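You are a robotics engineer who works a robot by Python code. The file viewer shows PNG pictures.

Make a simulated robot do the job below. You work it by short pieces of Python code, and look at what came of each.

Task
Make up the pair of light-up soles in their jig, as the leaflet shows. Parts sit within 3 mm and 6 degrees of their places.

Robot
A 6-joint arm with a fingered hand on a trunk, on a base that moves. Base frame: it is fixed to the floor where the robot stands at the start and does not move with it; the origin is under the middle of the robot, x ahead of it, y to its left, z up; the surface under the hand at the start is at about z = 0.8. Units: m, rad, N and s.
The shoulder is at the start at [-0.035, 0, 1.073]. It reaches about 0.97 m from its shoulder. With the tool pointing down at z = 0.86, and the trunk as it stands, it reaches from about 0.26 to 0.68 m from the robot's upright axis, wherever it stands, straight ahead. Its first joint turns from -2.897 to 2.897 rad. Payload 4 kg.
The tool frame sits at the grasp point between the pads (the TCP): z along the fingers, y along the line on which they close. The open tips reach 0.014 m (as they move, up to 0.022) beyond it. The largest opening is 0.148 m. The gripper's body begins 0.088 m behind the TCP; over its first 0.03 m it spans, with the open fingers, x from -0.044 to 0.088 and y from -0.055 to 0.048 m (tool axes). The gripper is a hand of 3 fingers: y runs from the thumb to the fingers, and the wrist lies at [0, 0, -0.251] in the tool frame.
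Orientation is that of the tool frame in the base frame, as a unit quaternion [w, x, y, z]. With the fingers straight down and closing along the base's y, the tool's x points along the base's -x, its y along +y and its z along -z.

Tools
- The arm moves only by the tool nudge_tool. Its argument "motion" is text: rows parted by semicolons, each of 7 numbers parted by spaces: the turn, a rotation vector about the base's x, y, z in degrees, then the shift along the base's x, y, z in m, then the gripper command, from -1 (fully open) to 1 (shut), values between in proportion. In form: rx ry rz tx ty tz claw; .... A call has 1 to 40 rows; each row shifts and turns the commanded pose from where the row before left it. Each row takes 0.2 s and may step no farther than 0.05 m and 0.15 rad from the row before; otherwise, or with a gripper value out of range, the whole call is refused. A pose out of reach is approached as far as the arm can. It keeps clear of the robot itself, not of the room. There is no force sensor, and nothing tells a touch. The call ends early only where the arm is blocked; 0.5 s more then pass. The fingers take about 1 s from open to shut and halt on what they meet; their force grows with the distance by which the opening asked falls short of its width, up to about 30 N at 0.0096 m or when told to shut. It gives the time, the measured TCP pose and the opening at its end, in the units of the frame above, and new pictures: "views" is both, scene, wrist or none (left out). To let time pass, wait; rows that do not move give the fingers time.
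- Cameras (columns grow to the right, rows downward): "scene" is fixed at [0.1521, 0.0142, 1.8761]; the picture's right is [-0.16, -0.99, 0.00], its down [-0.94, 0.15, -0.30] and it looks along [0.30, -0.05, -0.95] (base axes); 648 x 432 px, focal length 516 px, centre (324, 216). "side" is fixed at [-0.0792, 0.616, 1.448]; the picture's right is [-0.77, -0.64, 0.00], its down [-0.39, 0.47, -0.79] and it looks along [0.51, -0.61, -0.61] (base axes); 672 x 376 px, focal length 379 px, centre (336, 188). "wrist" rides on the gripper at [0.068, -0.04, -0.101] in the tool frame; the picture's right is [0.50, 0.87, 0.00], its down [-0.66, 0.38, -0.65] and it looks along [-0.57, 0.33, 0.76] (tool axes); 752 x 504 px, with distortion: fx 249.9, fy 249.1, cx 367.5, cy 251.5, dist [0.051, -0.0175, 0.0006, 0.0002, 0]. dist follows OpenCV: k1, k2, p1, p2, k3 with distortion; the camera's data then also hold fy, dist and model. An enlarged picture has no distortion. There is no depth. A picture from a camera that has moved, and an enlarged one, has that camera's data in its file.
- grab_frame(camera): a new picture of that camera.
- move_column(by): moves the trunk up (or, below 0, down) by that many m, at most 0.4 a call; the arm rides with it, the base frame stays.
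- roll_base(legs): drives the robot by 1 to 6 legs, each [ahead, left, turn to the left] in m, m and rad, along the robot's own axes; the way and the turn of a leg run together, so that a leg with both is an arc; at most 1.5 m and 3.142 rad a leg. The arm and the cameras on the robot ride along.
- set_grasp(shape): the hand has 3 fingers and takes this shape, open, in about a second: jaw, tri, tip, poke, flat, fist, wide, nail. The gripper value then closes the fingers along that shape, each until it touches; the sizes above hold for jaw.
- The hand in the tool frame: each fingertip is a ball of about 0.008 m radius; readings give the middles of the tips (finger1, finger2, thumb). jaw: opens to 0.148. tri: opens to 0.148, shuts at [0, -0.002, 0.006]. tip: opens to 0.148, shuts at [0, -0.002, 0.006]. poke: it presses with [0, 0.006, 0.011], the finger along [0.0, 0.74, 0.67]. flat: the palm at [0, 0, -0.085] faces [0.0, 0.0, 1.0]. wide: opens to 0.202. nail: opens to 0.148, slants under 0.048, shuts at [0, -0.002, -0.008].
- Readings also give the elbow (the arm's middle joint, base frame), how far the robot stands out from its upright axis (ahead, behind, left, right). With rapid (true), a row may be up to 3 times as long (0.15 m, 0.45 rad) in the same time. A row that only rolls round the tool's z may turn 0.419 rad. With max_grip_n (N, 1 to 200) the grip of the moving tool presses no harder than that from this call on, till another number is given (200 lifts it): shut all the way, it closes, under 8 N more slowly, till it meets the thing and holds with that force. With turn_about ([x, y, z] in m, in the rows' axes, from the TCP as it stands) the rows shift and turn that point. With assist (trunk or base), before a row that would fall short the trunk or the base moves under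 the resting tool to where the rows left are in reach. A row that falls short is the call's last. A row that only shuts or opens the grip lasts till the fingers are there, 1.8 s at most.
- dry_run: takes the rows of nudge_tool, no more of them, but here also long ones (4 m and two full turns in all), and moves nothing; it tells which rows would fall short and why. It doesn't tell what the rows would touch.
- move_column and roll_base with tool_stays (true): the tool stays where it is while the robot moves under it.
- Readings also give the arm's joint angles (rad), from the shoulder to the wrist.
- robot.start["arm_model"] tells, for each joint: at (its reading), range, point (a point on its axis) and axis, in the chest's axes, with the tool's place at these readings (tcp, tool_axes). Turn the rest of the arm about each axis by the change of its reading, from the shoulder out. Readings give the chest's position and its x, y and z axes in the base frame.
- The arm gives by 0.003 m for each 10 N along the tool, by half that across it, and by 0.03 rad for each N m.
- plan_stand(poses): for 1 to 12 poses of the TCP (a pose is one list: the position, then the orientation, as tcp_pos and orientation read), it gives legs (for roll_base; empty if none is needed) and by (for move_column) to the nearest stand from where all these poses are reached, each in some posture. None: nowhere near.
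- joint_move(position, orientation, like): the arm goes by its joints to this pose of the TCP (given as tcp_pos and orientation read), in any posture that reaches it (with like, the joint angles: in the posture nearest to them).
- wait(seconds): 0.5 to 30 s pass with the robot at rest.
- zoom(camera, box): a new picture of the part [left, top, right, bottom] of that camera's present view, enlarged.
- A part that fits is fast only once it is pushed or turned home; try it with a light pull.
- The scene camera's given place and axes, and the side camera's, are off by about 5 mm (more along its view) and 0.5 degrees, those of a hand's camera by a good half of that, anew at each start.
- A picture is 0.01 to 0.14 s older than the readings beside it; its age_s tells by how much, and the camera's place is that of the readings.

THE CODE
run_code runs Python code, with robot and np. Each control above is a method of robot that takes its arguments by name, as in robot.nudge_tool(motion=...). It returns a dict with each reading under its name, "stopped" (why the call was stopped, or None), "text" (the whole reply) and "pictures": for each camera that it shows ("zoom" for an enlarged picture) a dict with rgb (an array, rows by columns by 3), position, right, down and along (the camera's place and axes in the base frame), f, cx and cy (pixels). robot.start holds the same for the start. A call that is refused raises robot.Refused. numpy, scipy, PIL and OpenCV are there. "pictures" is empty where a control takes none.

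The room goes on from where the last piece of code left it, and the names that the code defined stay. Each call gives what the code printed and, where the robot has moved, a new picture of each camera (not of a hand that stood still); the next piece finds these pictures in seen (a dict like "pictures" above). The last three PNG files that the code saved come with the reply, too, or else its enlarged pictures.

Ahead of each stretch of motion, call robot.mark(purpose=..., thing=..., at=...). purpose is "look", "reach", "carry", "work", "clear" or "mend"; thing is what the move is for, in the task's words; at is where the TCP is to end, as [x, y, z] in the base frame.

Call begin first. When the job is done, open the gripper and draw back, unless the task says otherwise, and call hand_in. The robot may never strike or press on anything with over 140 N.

Request:
begin()

```text
The code runs in /workdir/runs/start0.
time: 0.0
tcp_pos: [0.3245, -0.1163, 1.0421]
orientation: [0.0, 0.0, 1.0, 0.001]
opening: 0.1481
shape: jaw
fingertips: [[0.0712, 0.0415, 0.0051], [-0.0715, 0.0407, 0.006], [0.0002, -0.0826, 0.0065]]
joint angles: [0.354, -0.087, 0.0, 2.054, 0.068, 1.018, -1.957]
elbow: [0.0305, -0.0043, 1.4451]
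trunk travel left (down, up): [-0.225, 0.092]
robot x, y, heading: [-0.0006, 0.0015, -0.001]
stands out: [0.408, 0.302, 0.345, 0.26]
chest position: [-0.0651, -0.0001, 1.0772]
chest axes: [[0.9857, 0.0, -0.1686], [0.0, 1.0, 0.0], [0.1686, 0.0, 0.9857]]
at 0 s; pictures: scene, wrist, side
```

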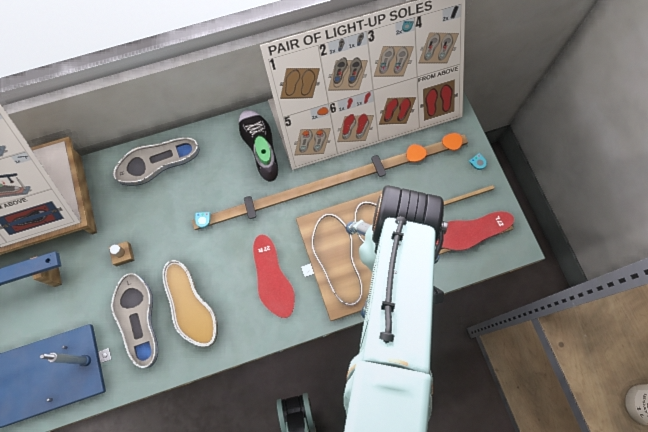

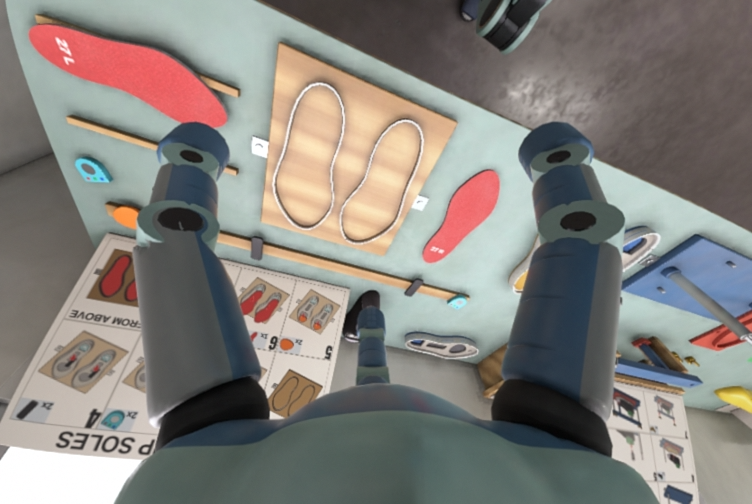

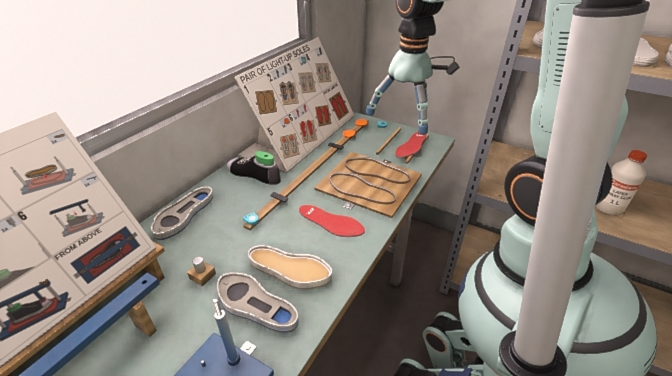

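```python
from PIL import Image
import cv2, json
def save(p,name): Image.fromarray(np.asarray(p['rgb']).astype(np.uint8)).save(name)
print(robot.start.keys())
print(robot.start['arm_model'])
r=robot.zoom(camera='scene',box=[255,0,475,170]); save(r['pictures']['zoom'],'a.png')
print(r['text'])
print({k:v for k,v in r['pictures']['zoom'].items() if k!='rgb'}, r['pictures']['zoom']['rgb'].shape)
r=robot.zoom(camera='scene',box=[270,30,380,105]); save(r['pictures']['zoom'],'b.png')
r=robot.zoom(camera='scene',box=[360,5,470,80]); save(r['pictures']['zoom'],'c.png')
```

```text
dict_keys(['stopped', 'text', 'time', 'tcp_pos', 'orientation', 'opening', 'shape', 'fingertips', 'joint angles', 'elbow', 'trunk travel left (down, up)', 'robot x, y, heading', 'stands out', 'chest position', 'chest axes', 'pictures', 'arm_model'])
{'at': [0.35343, -0.08796, 0.0, 2.05443, 0.06859, 1.017, -1.95564], 'range': [[-2.86234, 2.86234], [-1.46608, 2.05949], [0.0, 0.0], [0.03491, 2.56563], [-2.86234, 2.86234], [-2.00713, 2.00713], [-3.00197, 3.00197]], 'point': [[0.03, 0.0, -0.1675], [0.03, 0.0, 0.0], [0.0207, 0.0034, 0.1119], [0.0347, -0.0017, 0.3763], [0.1442, -0.0421, 0.3687], [0.3476, -0.1172, 0.2782], [0.3594, -0.1172, 0.2092]], 'axis': [[0.0, 0.0, -1.0], [0.3461, 0.9382, 0.0], [0.0, 0.0, 0.0], [0.3461, 0.9382, 0.0], [0.8657, -0.3194, -0.3855], [0.3701, 0.9268, 0.0633], [0.1686, -0.0001, -0.9857]], 'slides': [False, False, False, False, False, False, False], 'tcp': [0.3899, -0.1172, 0.0311], 'tool_axes': [[-0.9857, 0.0, -0.1686], [0.0, 1.0, -0.0001], [0.1686, -0.0001, -0.9857]]}
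2.54 times; it has an f, cx and cy of its own
{'position': array([0.1521, 0.0142, 1.8761]), 'right': array([-0.1592, -0.9872,  0.    ]), 'down': array([-0.9409,  0.1517, -0.3028]), 'along': array([ 0.299 , -0.0482, -0.9531]), 'f': 1311.1, 'cx': 219.8, 'cy': 548.9, 'age_s': 0.091} (432, 648, 3)
at 0 s; pictures: a.png, b.png, c.png
```

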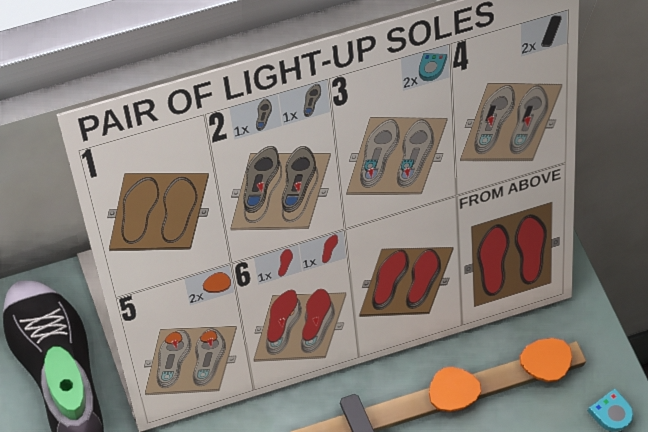

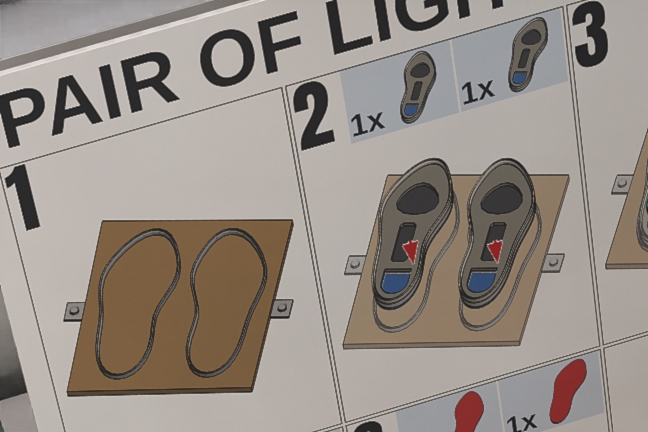

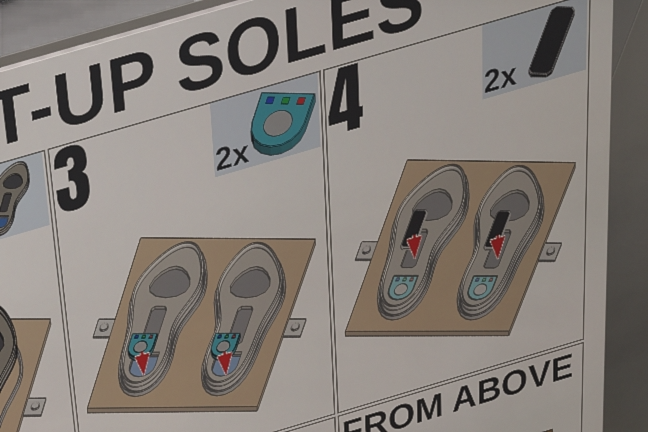

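```python
r=robot.zoom(camera='scene',box=[280,95,390,170]); save(r['pictures']['zoom'],'a.png')
r=robot.zoom(camera='scene',box=[370,60,478,132]); save(r['pictures']['zoom'],'b.png')
r=robot.zoom(camera='scene',box=[400,120,520,200]); save(r['pictures']['zoom'],'c.png')
```

```text
at 0 s; pictures: a.png, b.png, c.png
```

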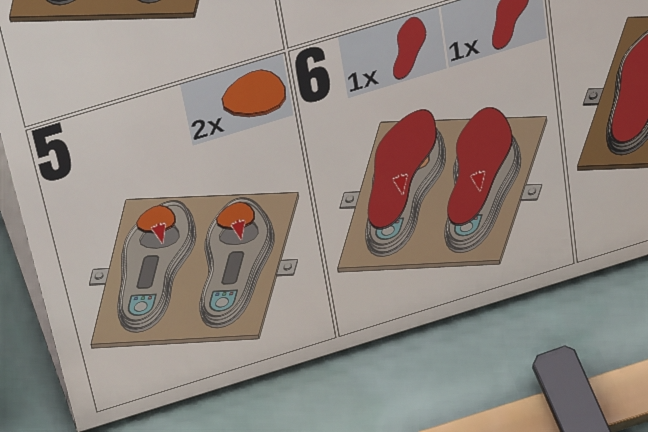

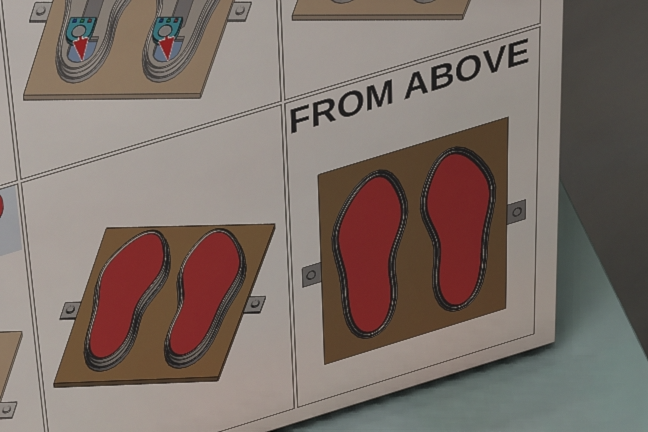

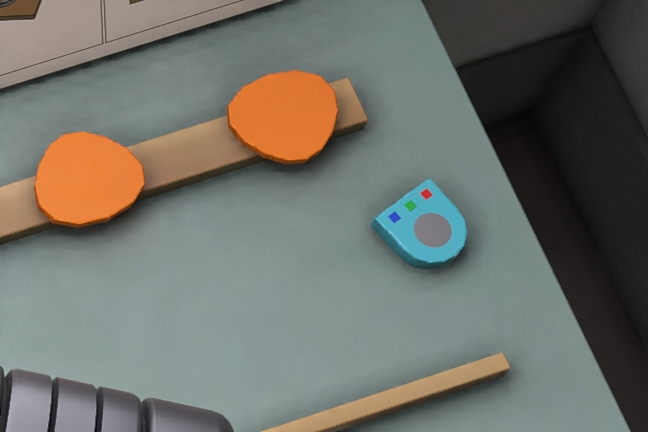

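```python
r=robot.zoom(camera='scene',box=[80,250,260,375]); save(r['pictures']['zoom'],'a.png')
r=robot.zoom(camera='scene',box=[100,120,220,200]); save(r['pictures']['zoom'],'b.png')
r=robot.zoom(camera='scene',box=[180,180,400,330]); save(r['pictures']['zoom'],'c.png')
```

```text
at 0 s; pictures: a.png, b.png, c.png
```

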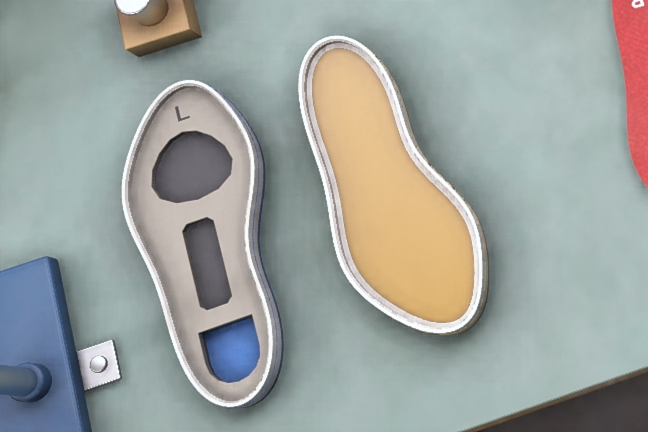

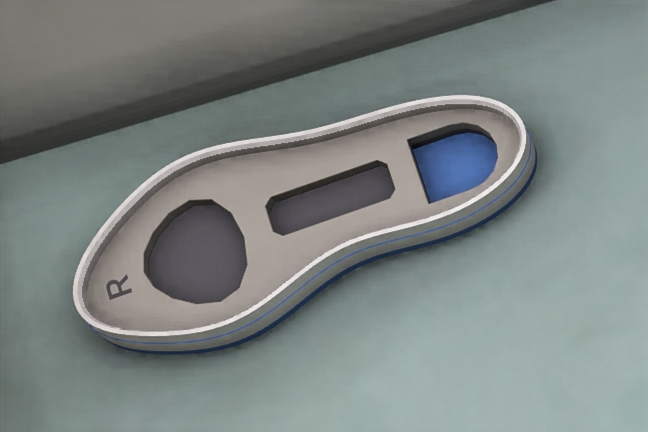

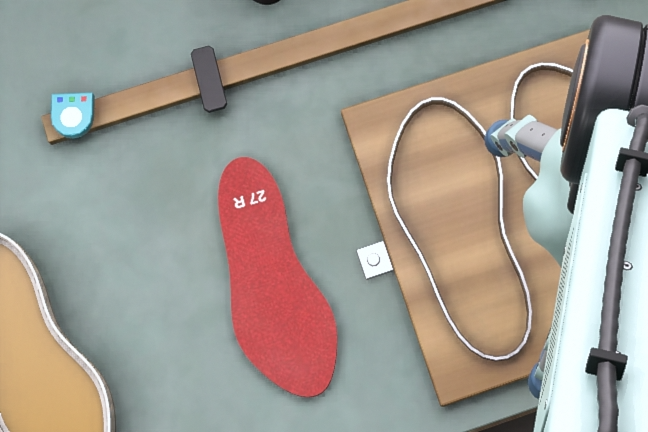

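```python
r=robot.zoom(camera='side',box=[300,100,450,230]); save(r['pictures']['zoom'],'a.png'); print(r['text'])
r=robot.zoom(camera='side',box=[200,230,350,340]); save(r['pictures']['zoom'],'b.png')
r=robot.zoom(camera='side',box=[230,170,380,250]); save(r['pictures']['zoom'],'c.png')
for k,p in robot.start['pictures'].items(): print(k,{a:b for a,b in p.items() if a!='rgb'})
```

```text
2.89 times; it has an f, cx and cy of its own
scene {'position': array([0.1521, 0.0142, 1.8761]), 'right': array([-0.1592, -0.9872,  0.    ]), 'down': array([-0.9409,  0.1517, -0.3028]), 'along': array([ 0.299 , -0.0482, -0.9531]), 'f': 515.9, 'cx': 324.0, 'cy': 216.0, 'age_s': 0.091}
wrist {'position': array([ 0.2559, -0.1577,  1.1442]), 'right': array([-4.994e-01,  8.664e-01,  7.000e-04]), 'down': array([0.6547, 0.3768, 0.6553]), 'along': array([ 0.5675,  0.3278, -0.7554]), 'f': 249.9, 'cx': 367.5, 'cy': 251.5, 'fy': 249.1, 'dist': array([ 0.051 , -0.0175,  0.0006,  0.0002,  0.    ]), 'model': 'radial', 'age_s': 0.087}
side {'position': array([-0.0792,  0.616 ,  1.448 ]), 'right': array([-0.7659, -0.643 ,  0.    ]), 'down': array([-0.3936,  0.4689, -0.7907]), 'along': array([ 0.5084, -0.6056, -0.6122]), 'f': 379.4, 'cx': 336.0, 'cy': 188.0, 'age_s': 0.069}
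at 0 s; pictures: a.png, b.png, c.png
```

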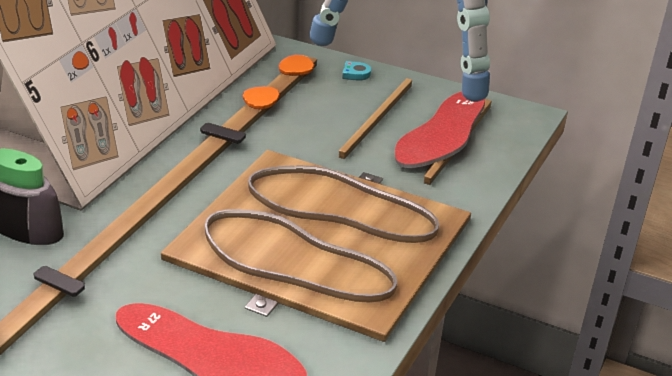

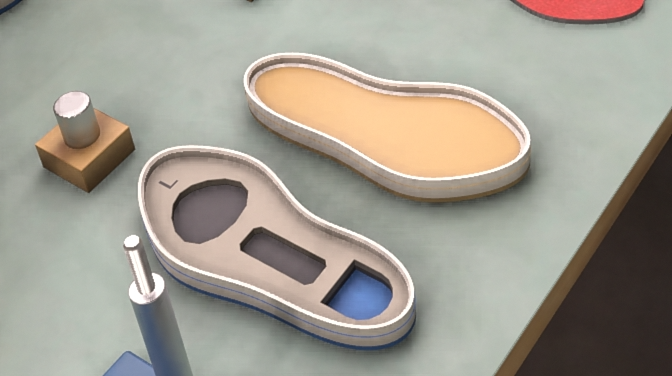

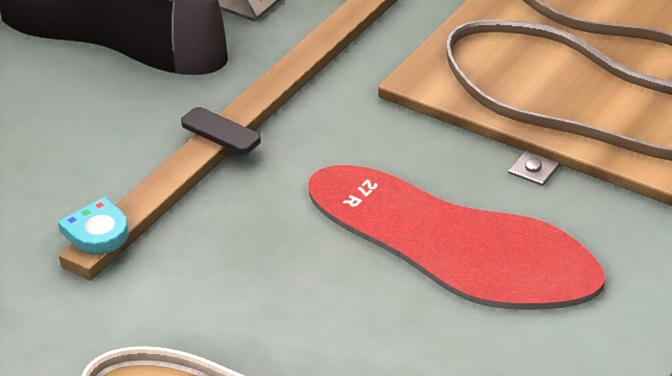

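```python
r=robot.zoom(camera='wrist',box=[240,30,480,270]); save(r['pictures']['zoom'],'a.png'); print(r['text'])
print({k:v for k,v in r['pictures']['zoom'].items() if k!='rgb'}, r['pictures']['zoom']['rgb'].shape)
r=robot.zoom(camera='wrist',box=[10,0,260,200]); save(r['pictures']['zoom'],'b.png')
r=robot.zoom(camera='wrist',box=[380,160,540,380]); save(r['pictures']['zoom'],'c.png')
```

```text
2.14 times; it has an f, cx and cy of its own
{'position': array([ 0.2559, -0.1577,  1.1442]), 'right': array([-4.994e-01,  8.664e-01,  7.000e-04]), 'down': array([0.6547, 0.3768, 0.6553]), 'along': array([ 0.5675,  0.3278, -0.7554]), 'f': 535.6, 'cx': 391.6, 'cy': 463.7, 'age_s': 0.087} (503, 752, 3)
at 0 s; pictures: a.png, b.png, c.png
```

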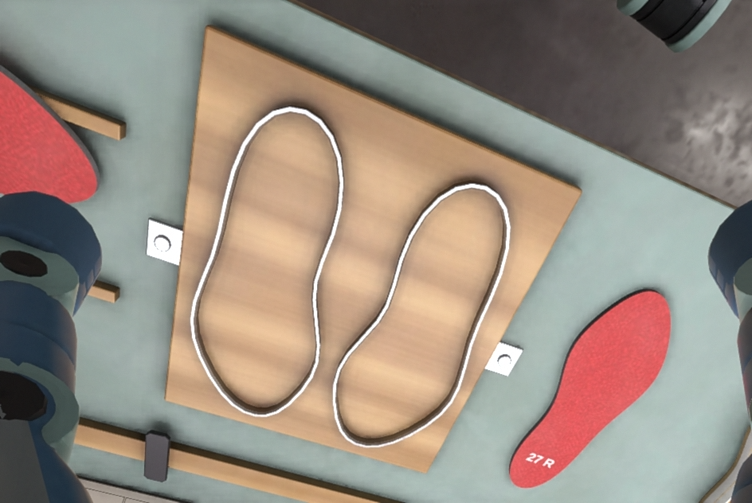

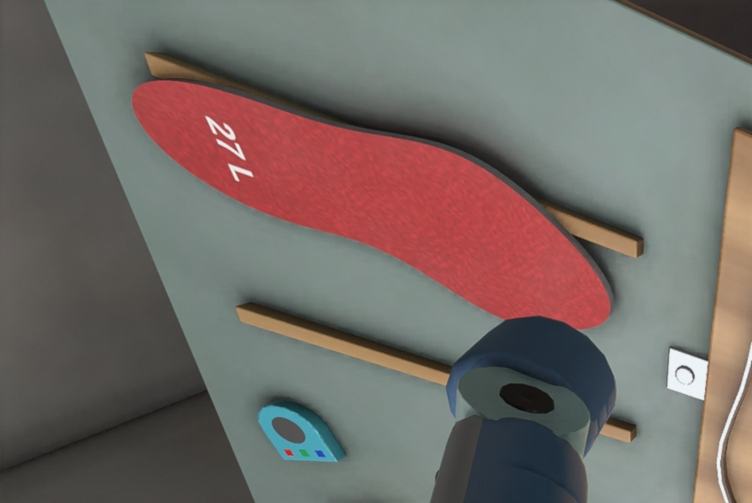

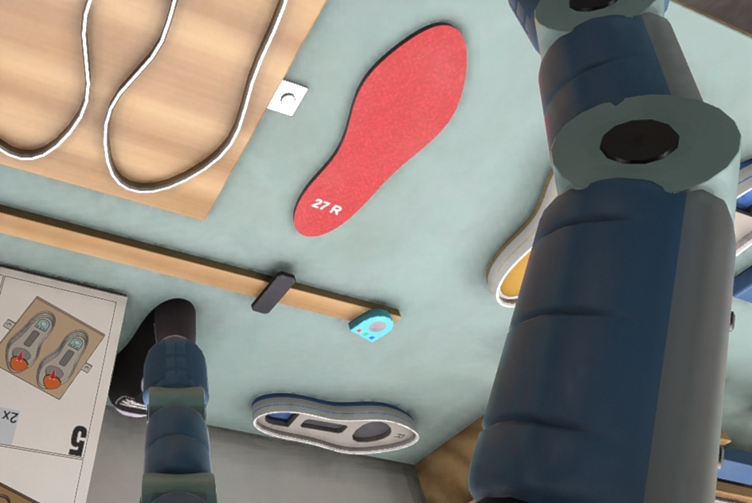

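```python
import pickle
from scipy.spatial.transform import Rotation as Rot
def cam_R(p): 
    R=np.array([p['right'],p['down'],p['along']],float)
    u,s,vt=np.linalg.svd(R); return u@vt
def proj(p,P):
    P=np.asarray(P,float); q=(P-p['position'])@cam_R(p).T
    x=q[...,0]/q[...,2]; y=q[...,1]/q[...,2]
    if 'dist' in p and p['dist'] is not None:
        k1,k2,p1,p2,k3=p['dist']; r2=x*x+y*y; d=1+k1*r2+k2*r2**2+k3*r2**3
        x,y=x*d+2*p1*x*y+p2*(r2+2*x*x), y*d+p1*(r2+2*y*y)+2*p2*x*y
    return np.stack([p['cx']+p['f']*x,p['cy']+p.get('fy',p['f'])*y],-1)
def ray(p,uv):
    uv=np.asarray(uv,float)
    x=(uv[...,0]-p['cx'])/p['f']; y=(uv[...,1]-p['cy'])/p.get('fy',p['f'])
    if 'dist' in p and p['dist'] is not None:
        k1,k2,p1,p2,k3=p['dist']; x0,y0=x.copy(),y.copy()
        for i in range(30):
            r2=x*x+y*y; d=1+k1*r2+k2*r2**2+k3*r2**3
            x,y=(x0-2*p1*x*y-p2*(r2+2*x*x))/d,(y0-p1*(r2+2*y*y)-2*p2*x*y)/d
    d=np.stack([x,y,np.ones_like(x)],-1)@cam_R(p)
    return d/np.linalg.norm(d,axis=-1,keepdims=True)
def hit(p,uv,z):
    d=ray(p,uv); t=(z-p['position'][2])/d[...,2]
    return p['position']+d*t[...,None]
def tri(obs):
    A=np.zeros((3,3));b=np.zeros(3)
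    for p,uv in obs:
        d=ray(p,uv);M=np.eye(3)-np.outer(d,d);A+=M;b+=M@p['position']
    X=np.linalg.solve(A,b)
    return X,[np.round(proj(p,X)-uv,2) for p,uv in obs]
def mosaic(cam,box,S=6):
    # high-res mosaic in the parent's picture, S times enlarged
    base=robot.grab_frame(camera=cam)['pictures'][cam]
    H,W=base['rgb'].shape[:2]
    l,t,r_,b=box
    out=np.zeros((int((b-t)*S),int((r_-l)*S),3),np.uint8)
    mp=dict(position=base['position'],right=base['right'],down=base['down'],along=base['along'],f=base['f']*S,cx=(base['cx']-l)*S,cy=(base['cy']-t)*S)
    w=int(W/S);h=int(H/S)
    for y in list(range(t,b,h-4)):
        for x in list(range(l,r_,w-4)):
            x0=min(x,W-w);y0=min(y,H-h)
            z=robot.zoom(camera=cam,box=[x0,y0,x0+w,y0+h])['pictures']['zoom']
            s=mp['f']/z['f']
            M=np.array([[s,0,mp['cx']-s*z['cx']],[0,s,mp['cy']-s*z['cy']]])
            im=cv2.warpAffine(z['rgb'],M,out.shape[1::-1],flags=cv2.INTER_CUBIC)
            m=np.zeros(z['rgb'].shape[:2],np.uint8);m[3:-3,3:-3]=255
            m=cv2.warpAffine(m,M,out.shape[1::-1],flags=cv2.INTER_NEAREST)>0
            out[m]=im[m]
    mp['rgb']=out
    return mp
import time
t0=time.time()
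SC=mosaic('scene',[80,100,560,390]); print(time.time()-t0)
SD=mosaic('side',[130,100,470,350]); print(time.time()-t0)
save(SC,'SC.png');save(SD,'SD.png')
print(robot.grab_frame(camera='scene')['text'])
```

```text
22.972196340560913
39.71405506134033
taken
at 0 s; pictures: none, as the robot has not moved
```

View /workdir/runs/start0/SC.png

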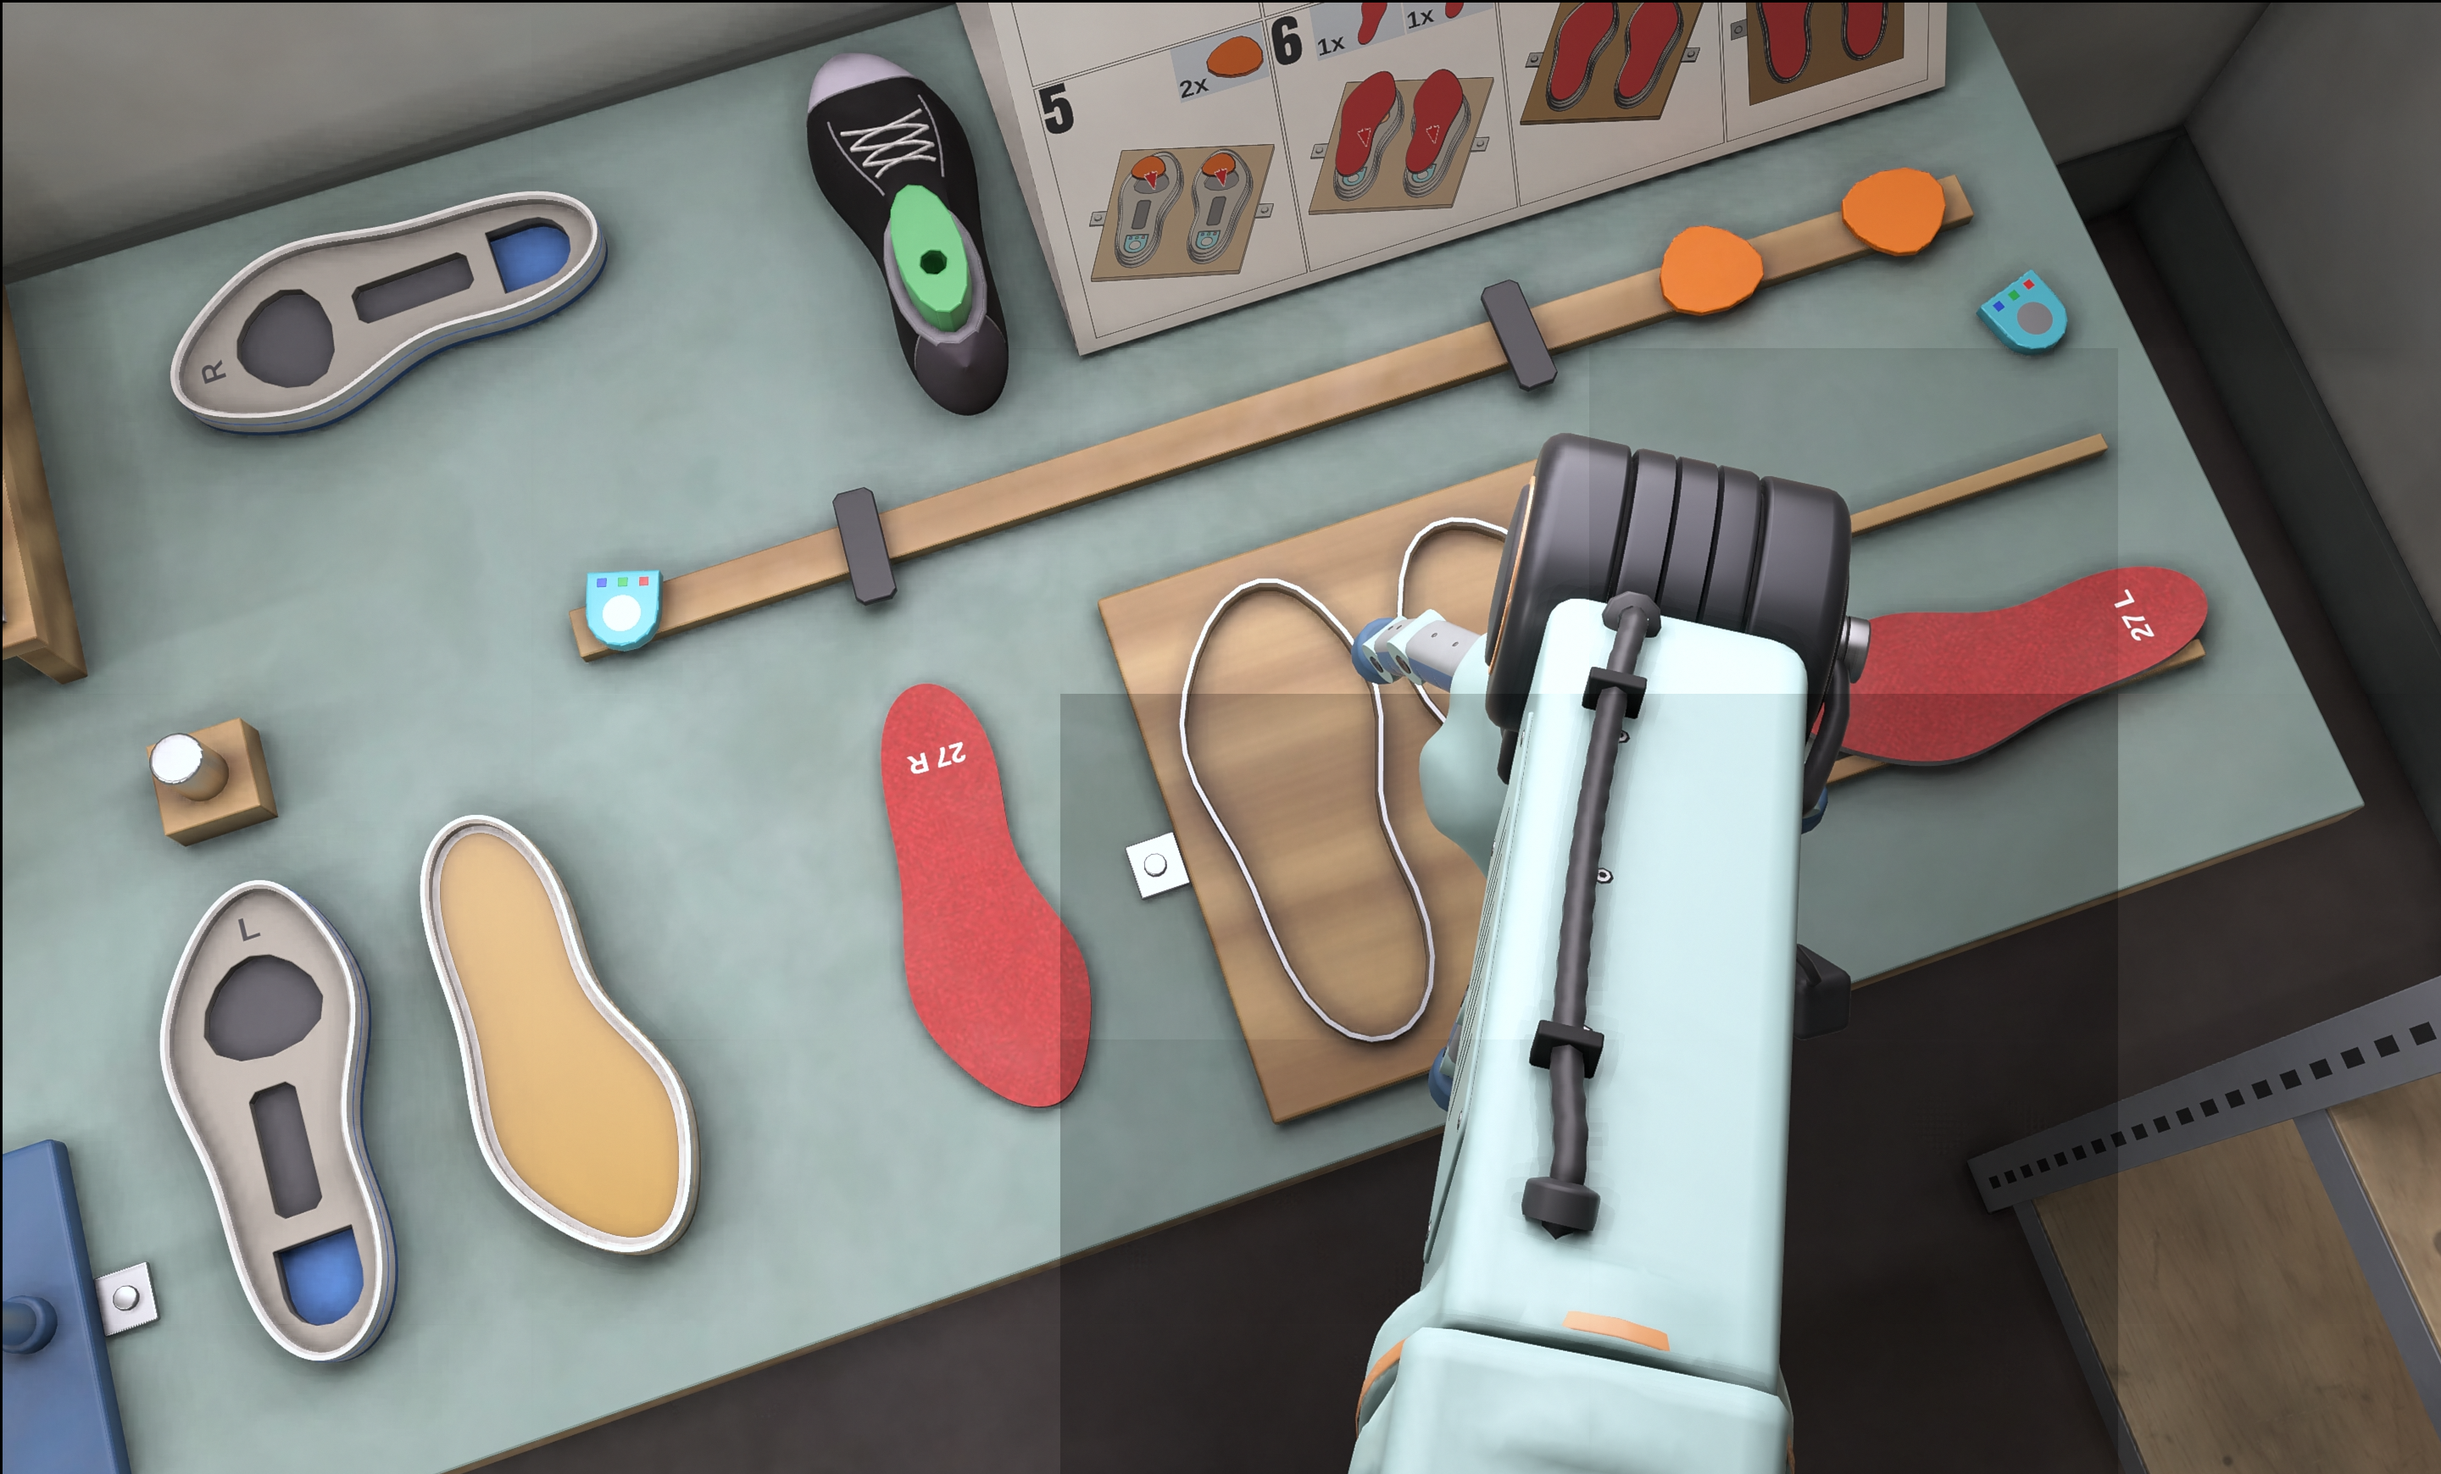

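View /workdir/runs/start0/SD.png

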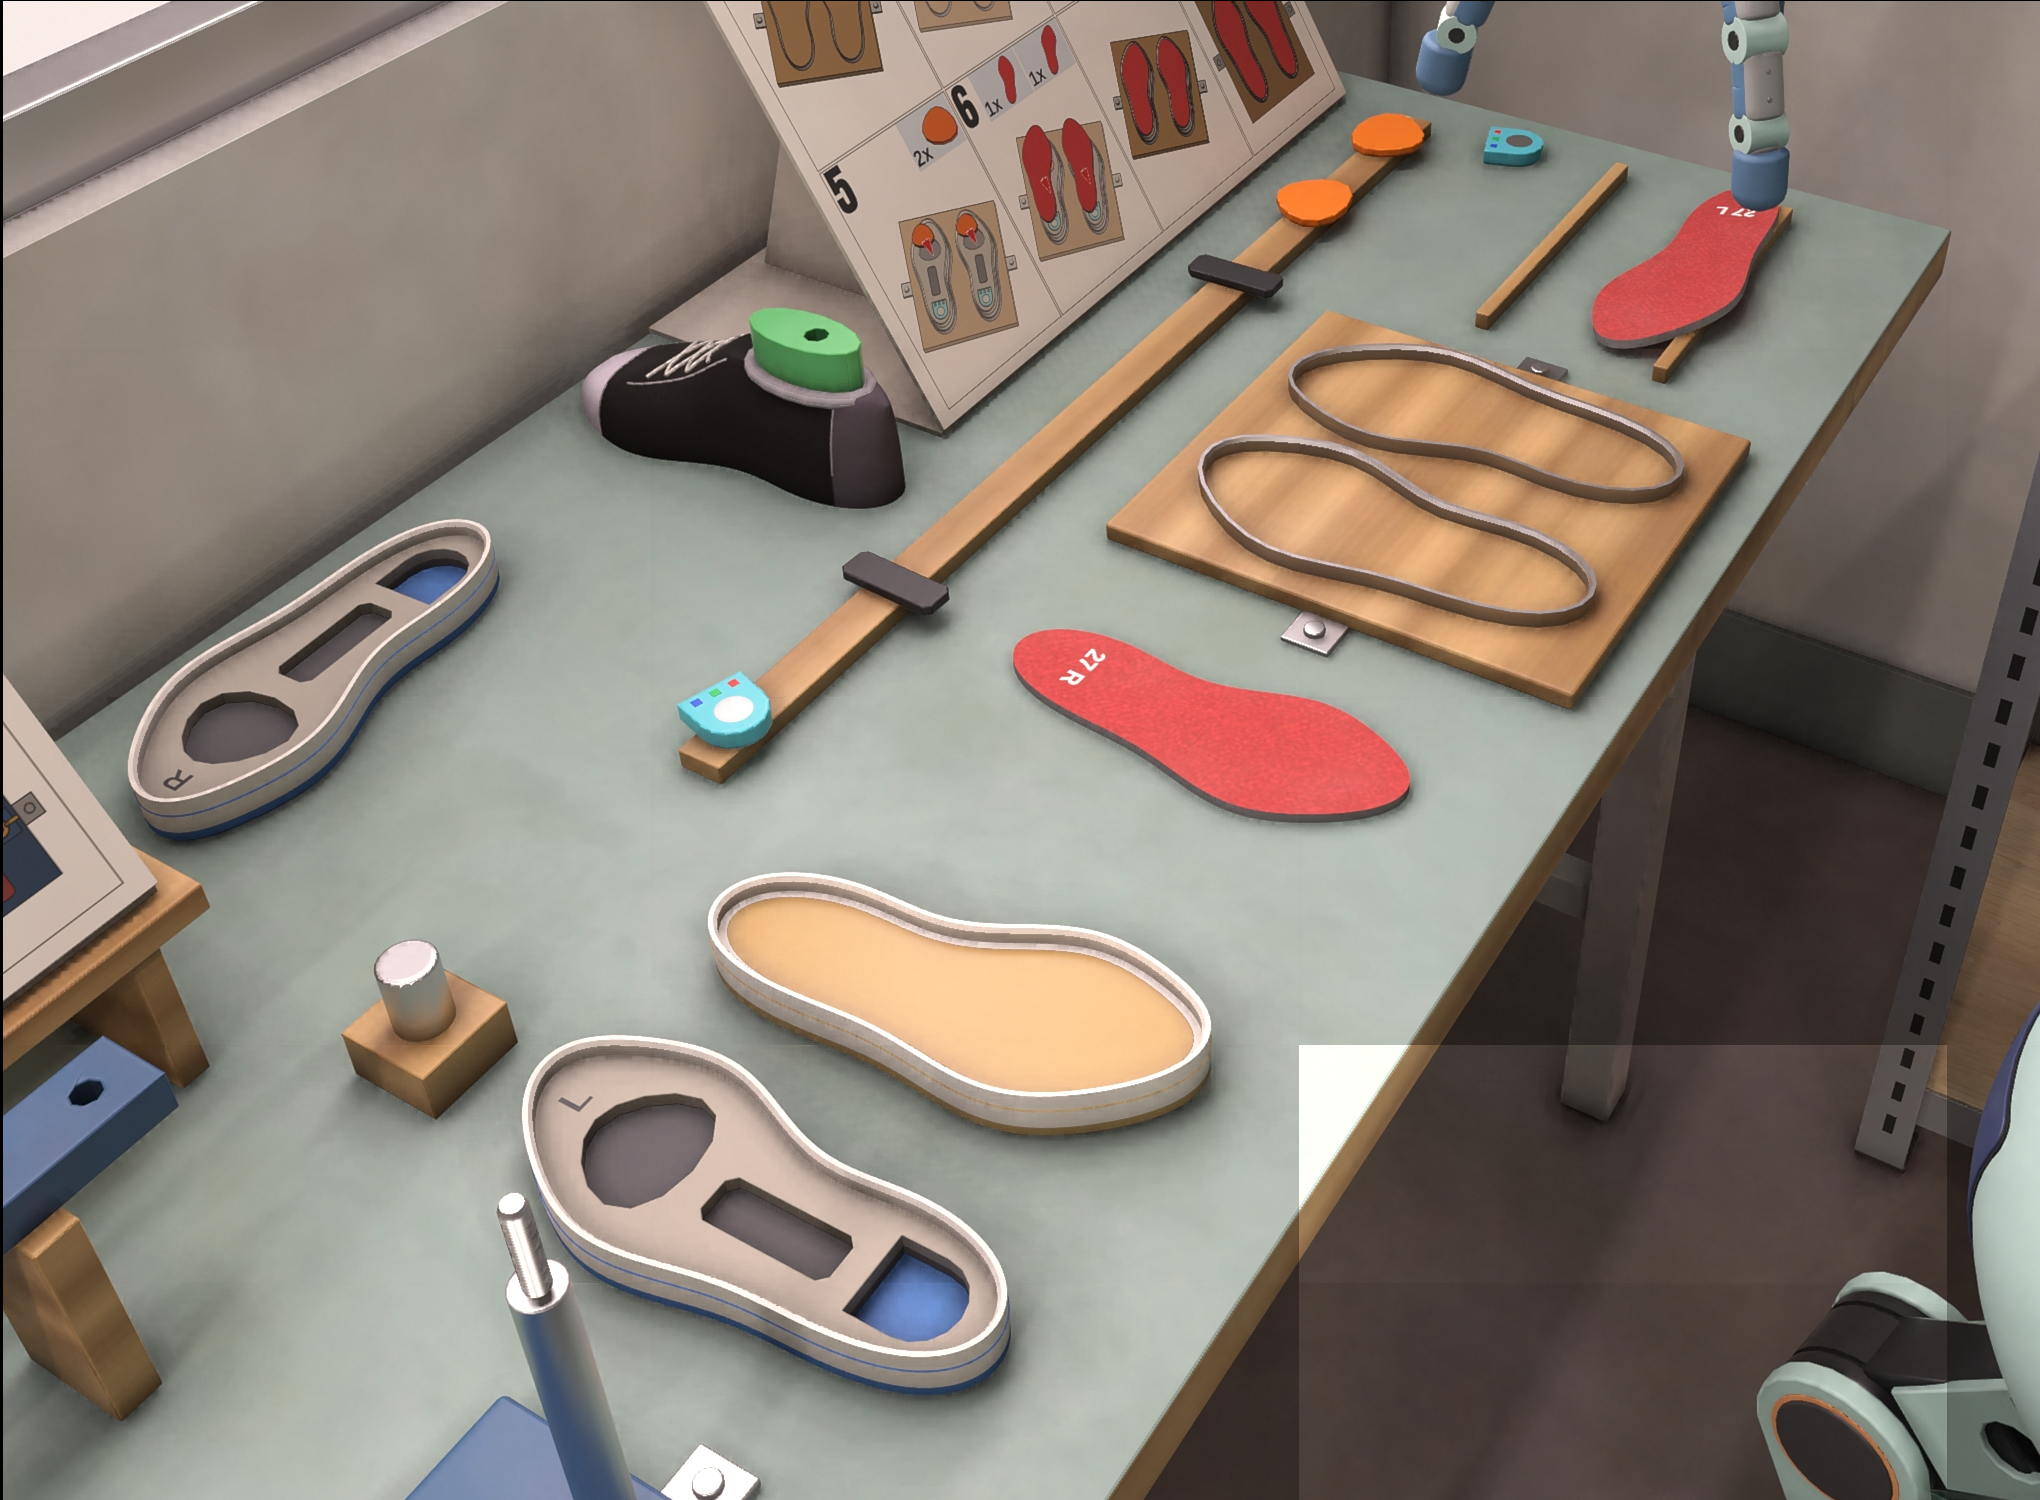

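```python
def wmosaic(box,S=4,cam='wrist'):
    base=robot.grab_frame(camera=cam)['pictures'][cam]
    H,W=base['rgb'].shape[:2]
    l,t,r_,b=box
    out=np.zeros((int((b-t)*S),int((r_-l)*S),3),np.uint8)
    mp=dict(position=base['position'],right=base['right'],down=base['down'],along=base['along'],f=base['f']*S,cx=(base['cx']-l)*S,cy=(base['cy']-t)*S)
    w=int(W/S);h=int(H/S)
    ny=int(np.ceil((b-t-6)/(h-10)));nx=int(np.ceil((r_-l-6)/(w-10)))
    for y in np.linspace(t,max(t,b-h),ny):
        for x in np.linspace(l,max(l,r_-w),nx):
            x0=int(min(x,W-w));y0=int(min(y,H-h))
            z=robot.zoom(camera=cam,box=[x0,y0,x0+w,y0+h])['pictures']['zoom']
            s=mp['f']/z['f']
            M=np.array([[s,0,mp['cx']-s*z['cx']],[0,s,mp['cy']-s*z['cy']]])
            im=cv2.warpAffine(z['rgb'],M,out.shape[1::-1],flags=cv2.INTER_CUBIC)
            m=np.zeros(z['rgb'].shape[:2],np.uint8);m[3:-3,3:-3]=255
            m=cv2.warpAffine(m,M,out.shape[1::-1],flags=cv2.INTER_NEAREST)>0
            out[m]=im[m]
    mp['rgb']=out
    return mp
W0=wmosaic([10,0,670,380],S=4); save(W0,'W0.png'); print(W0['rgb'].shape)
pickle.dump((SC,SD,W0),open('m0.pkl','wb'))
```

```text
(1520, 2640, 3)
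at 0 s; pictures: none, as the robot has not moved
```

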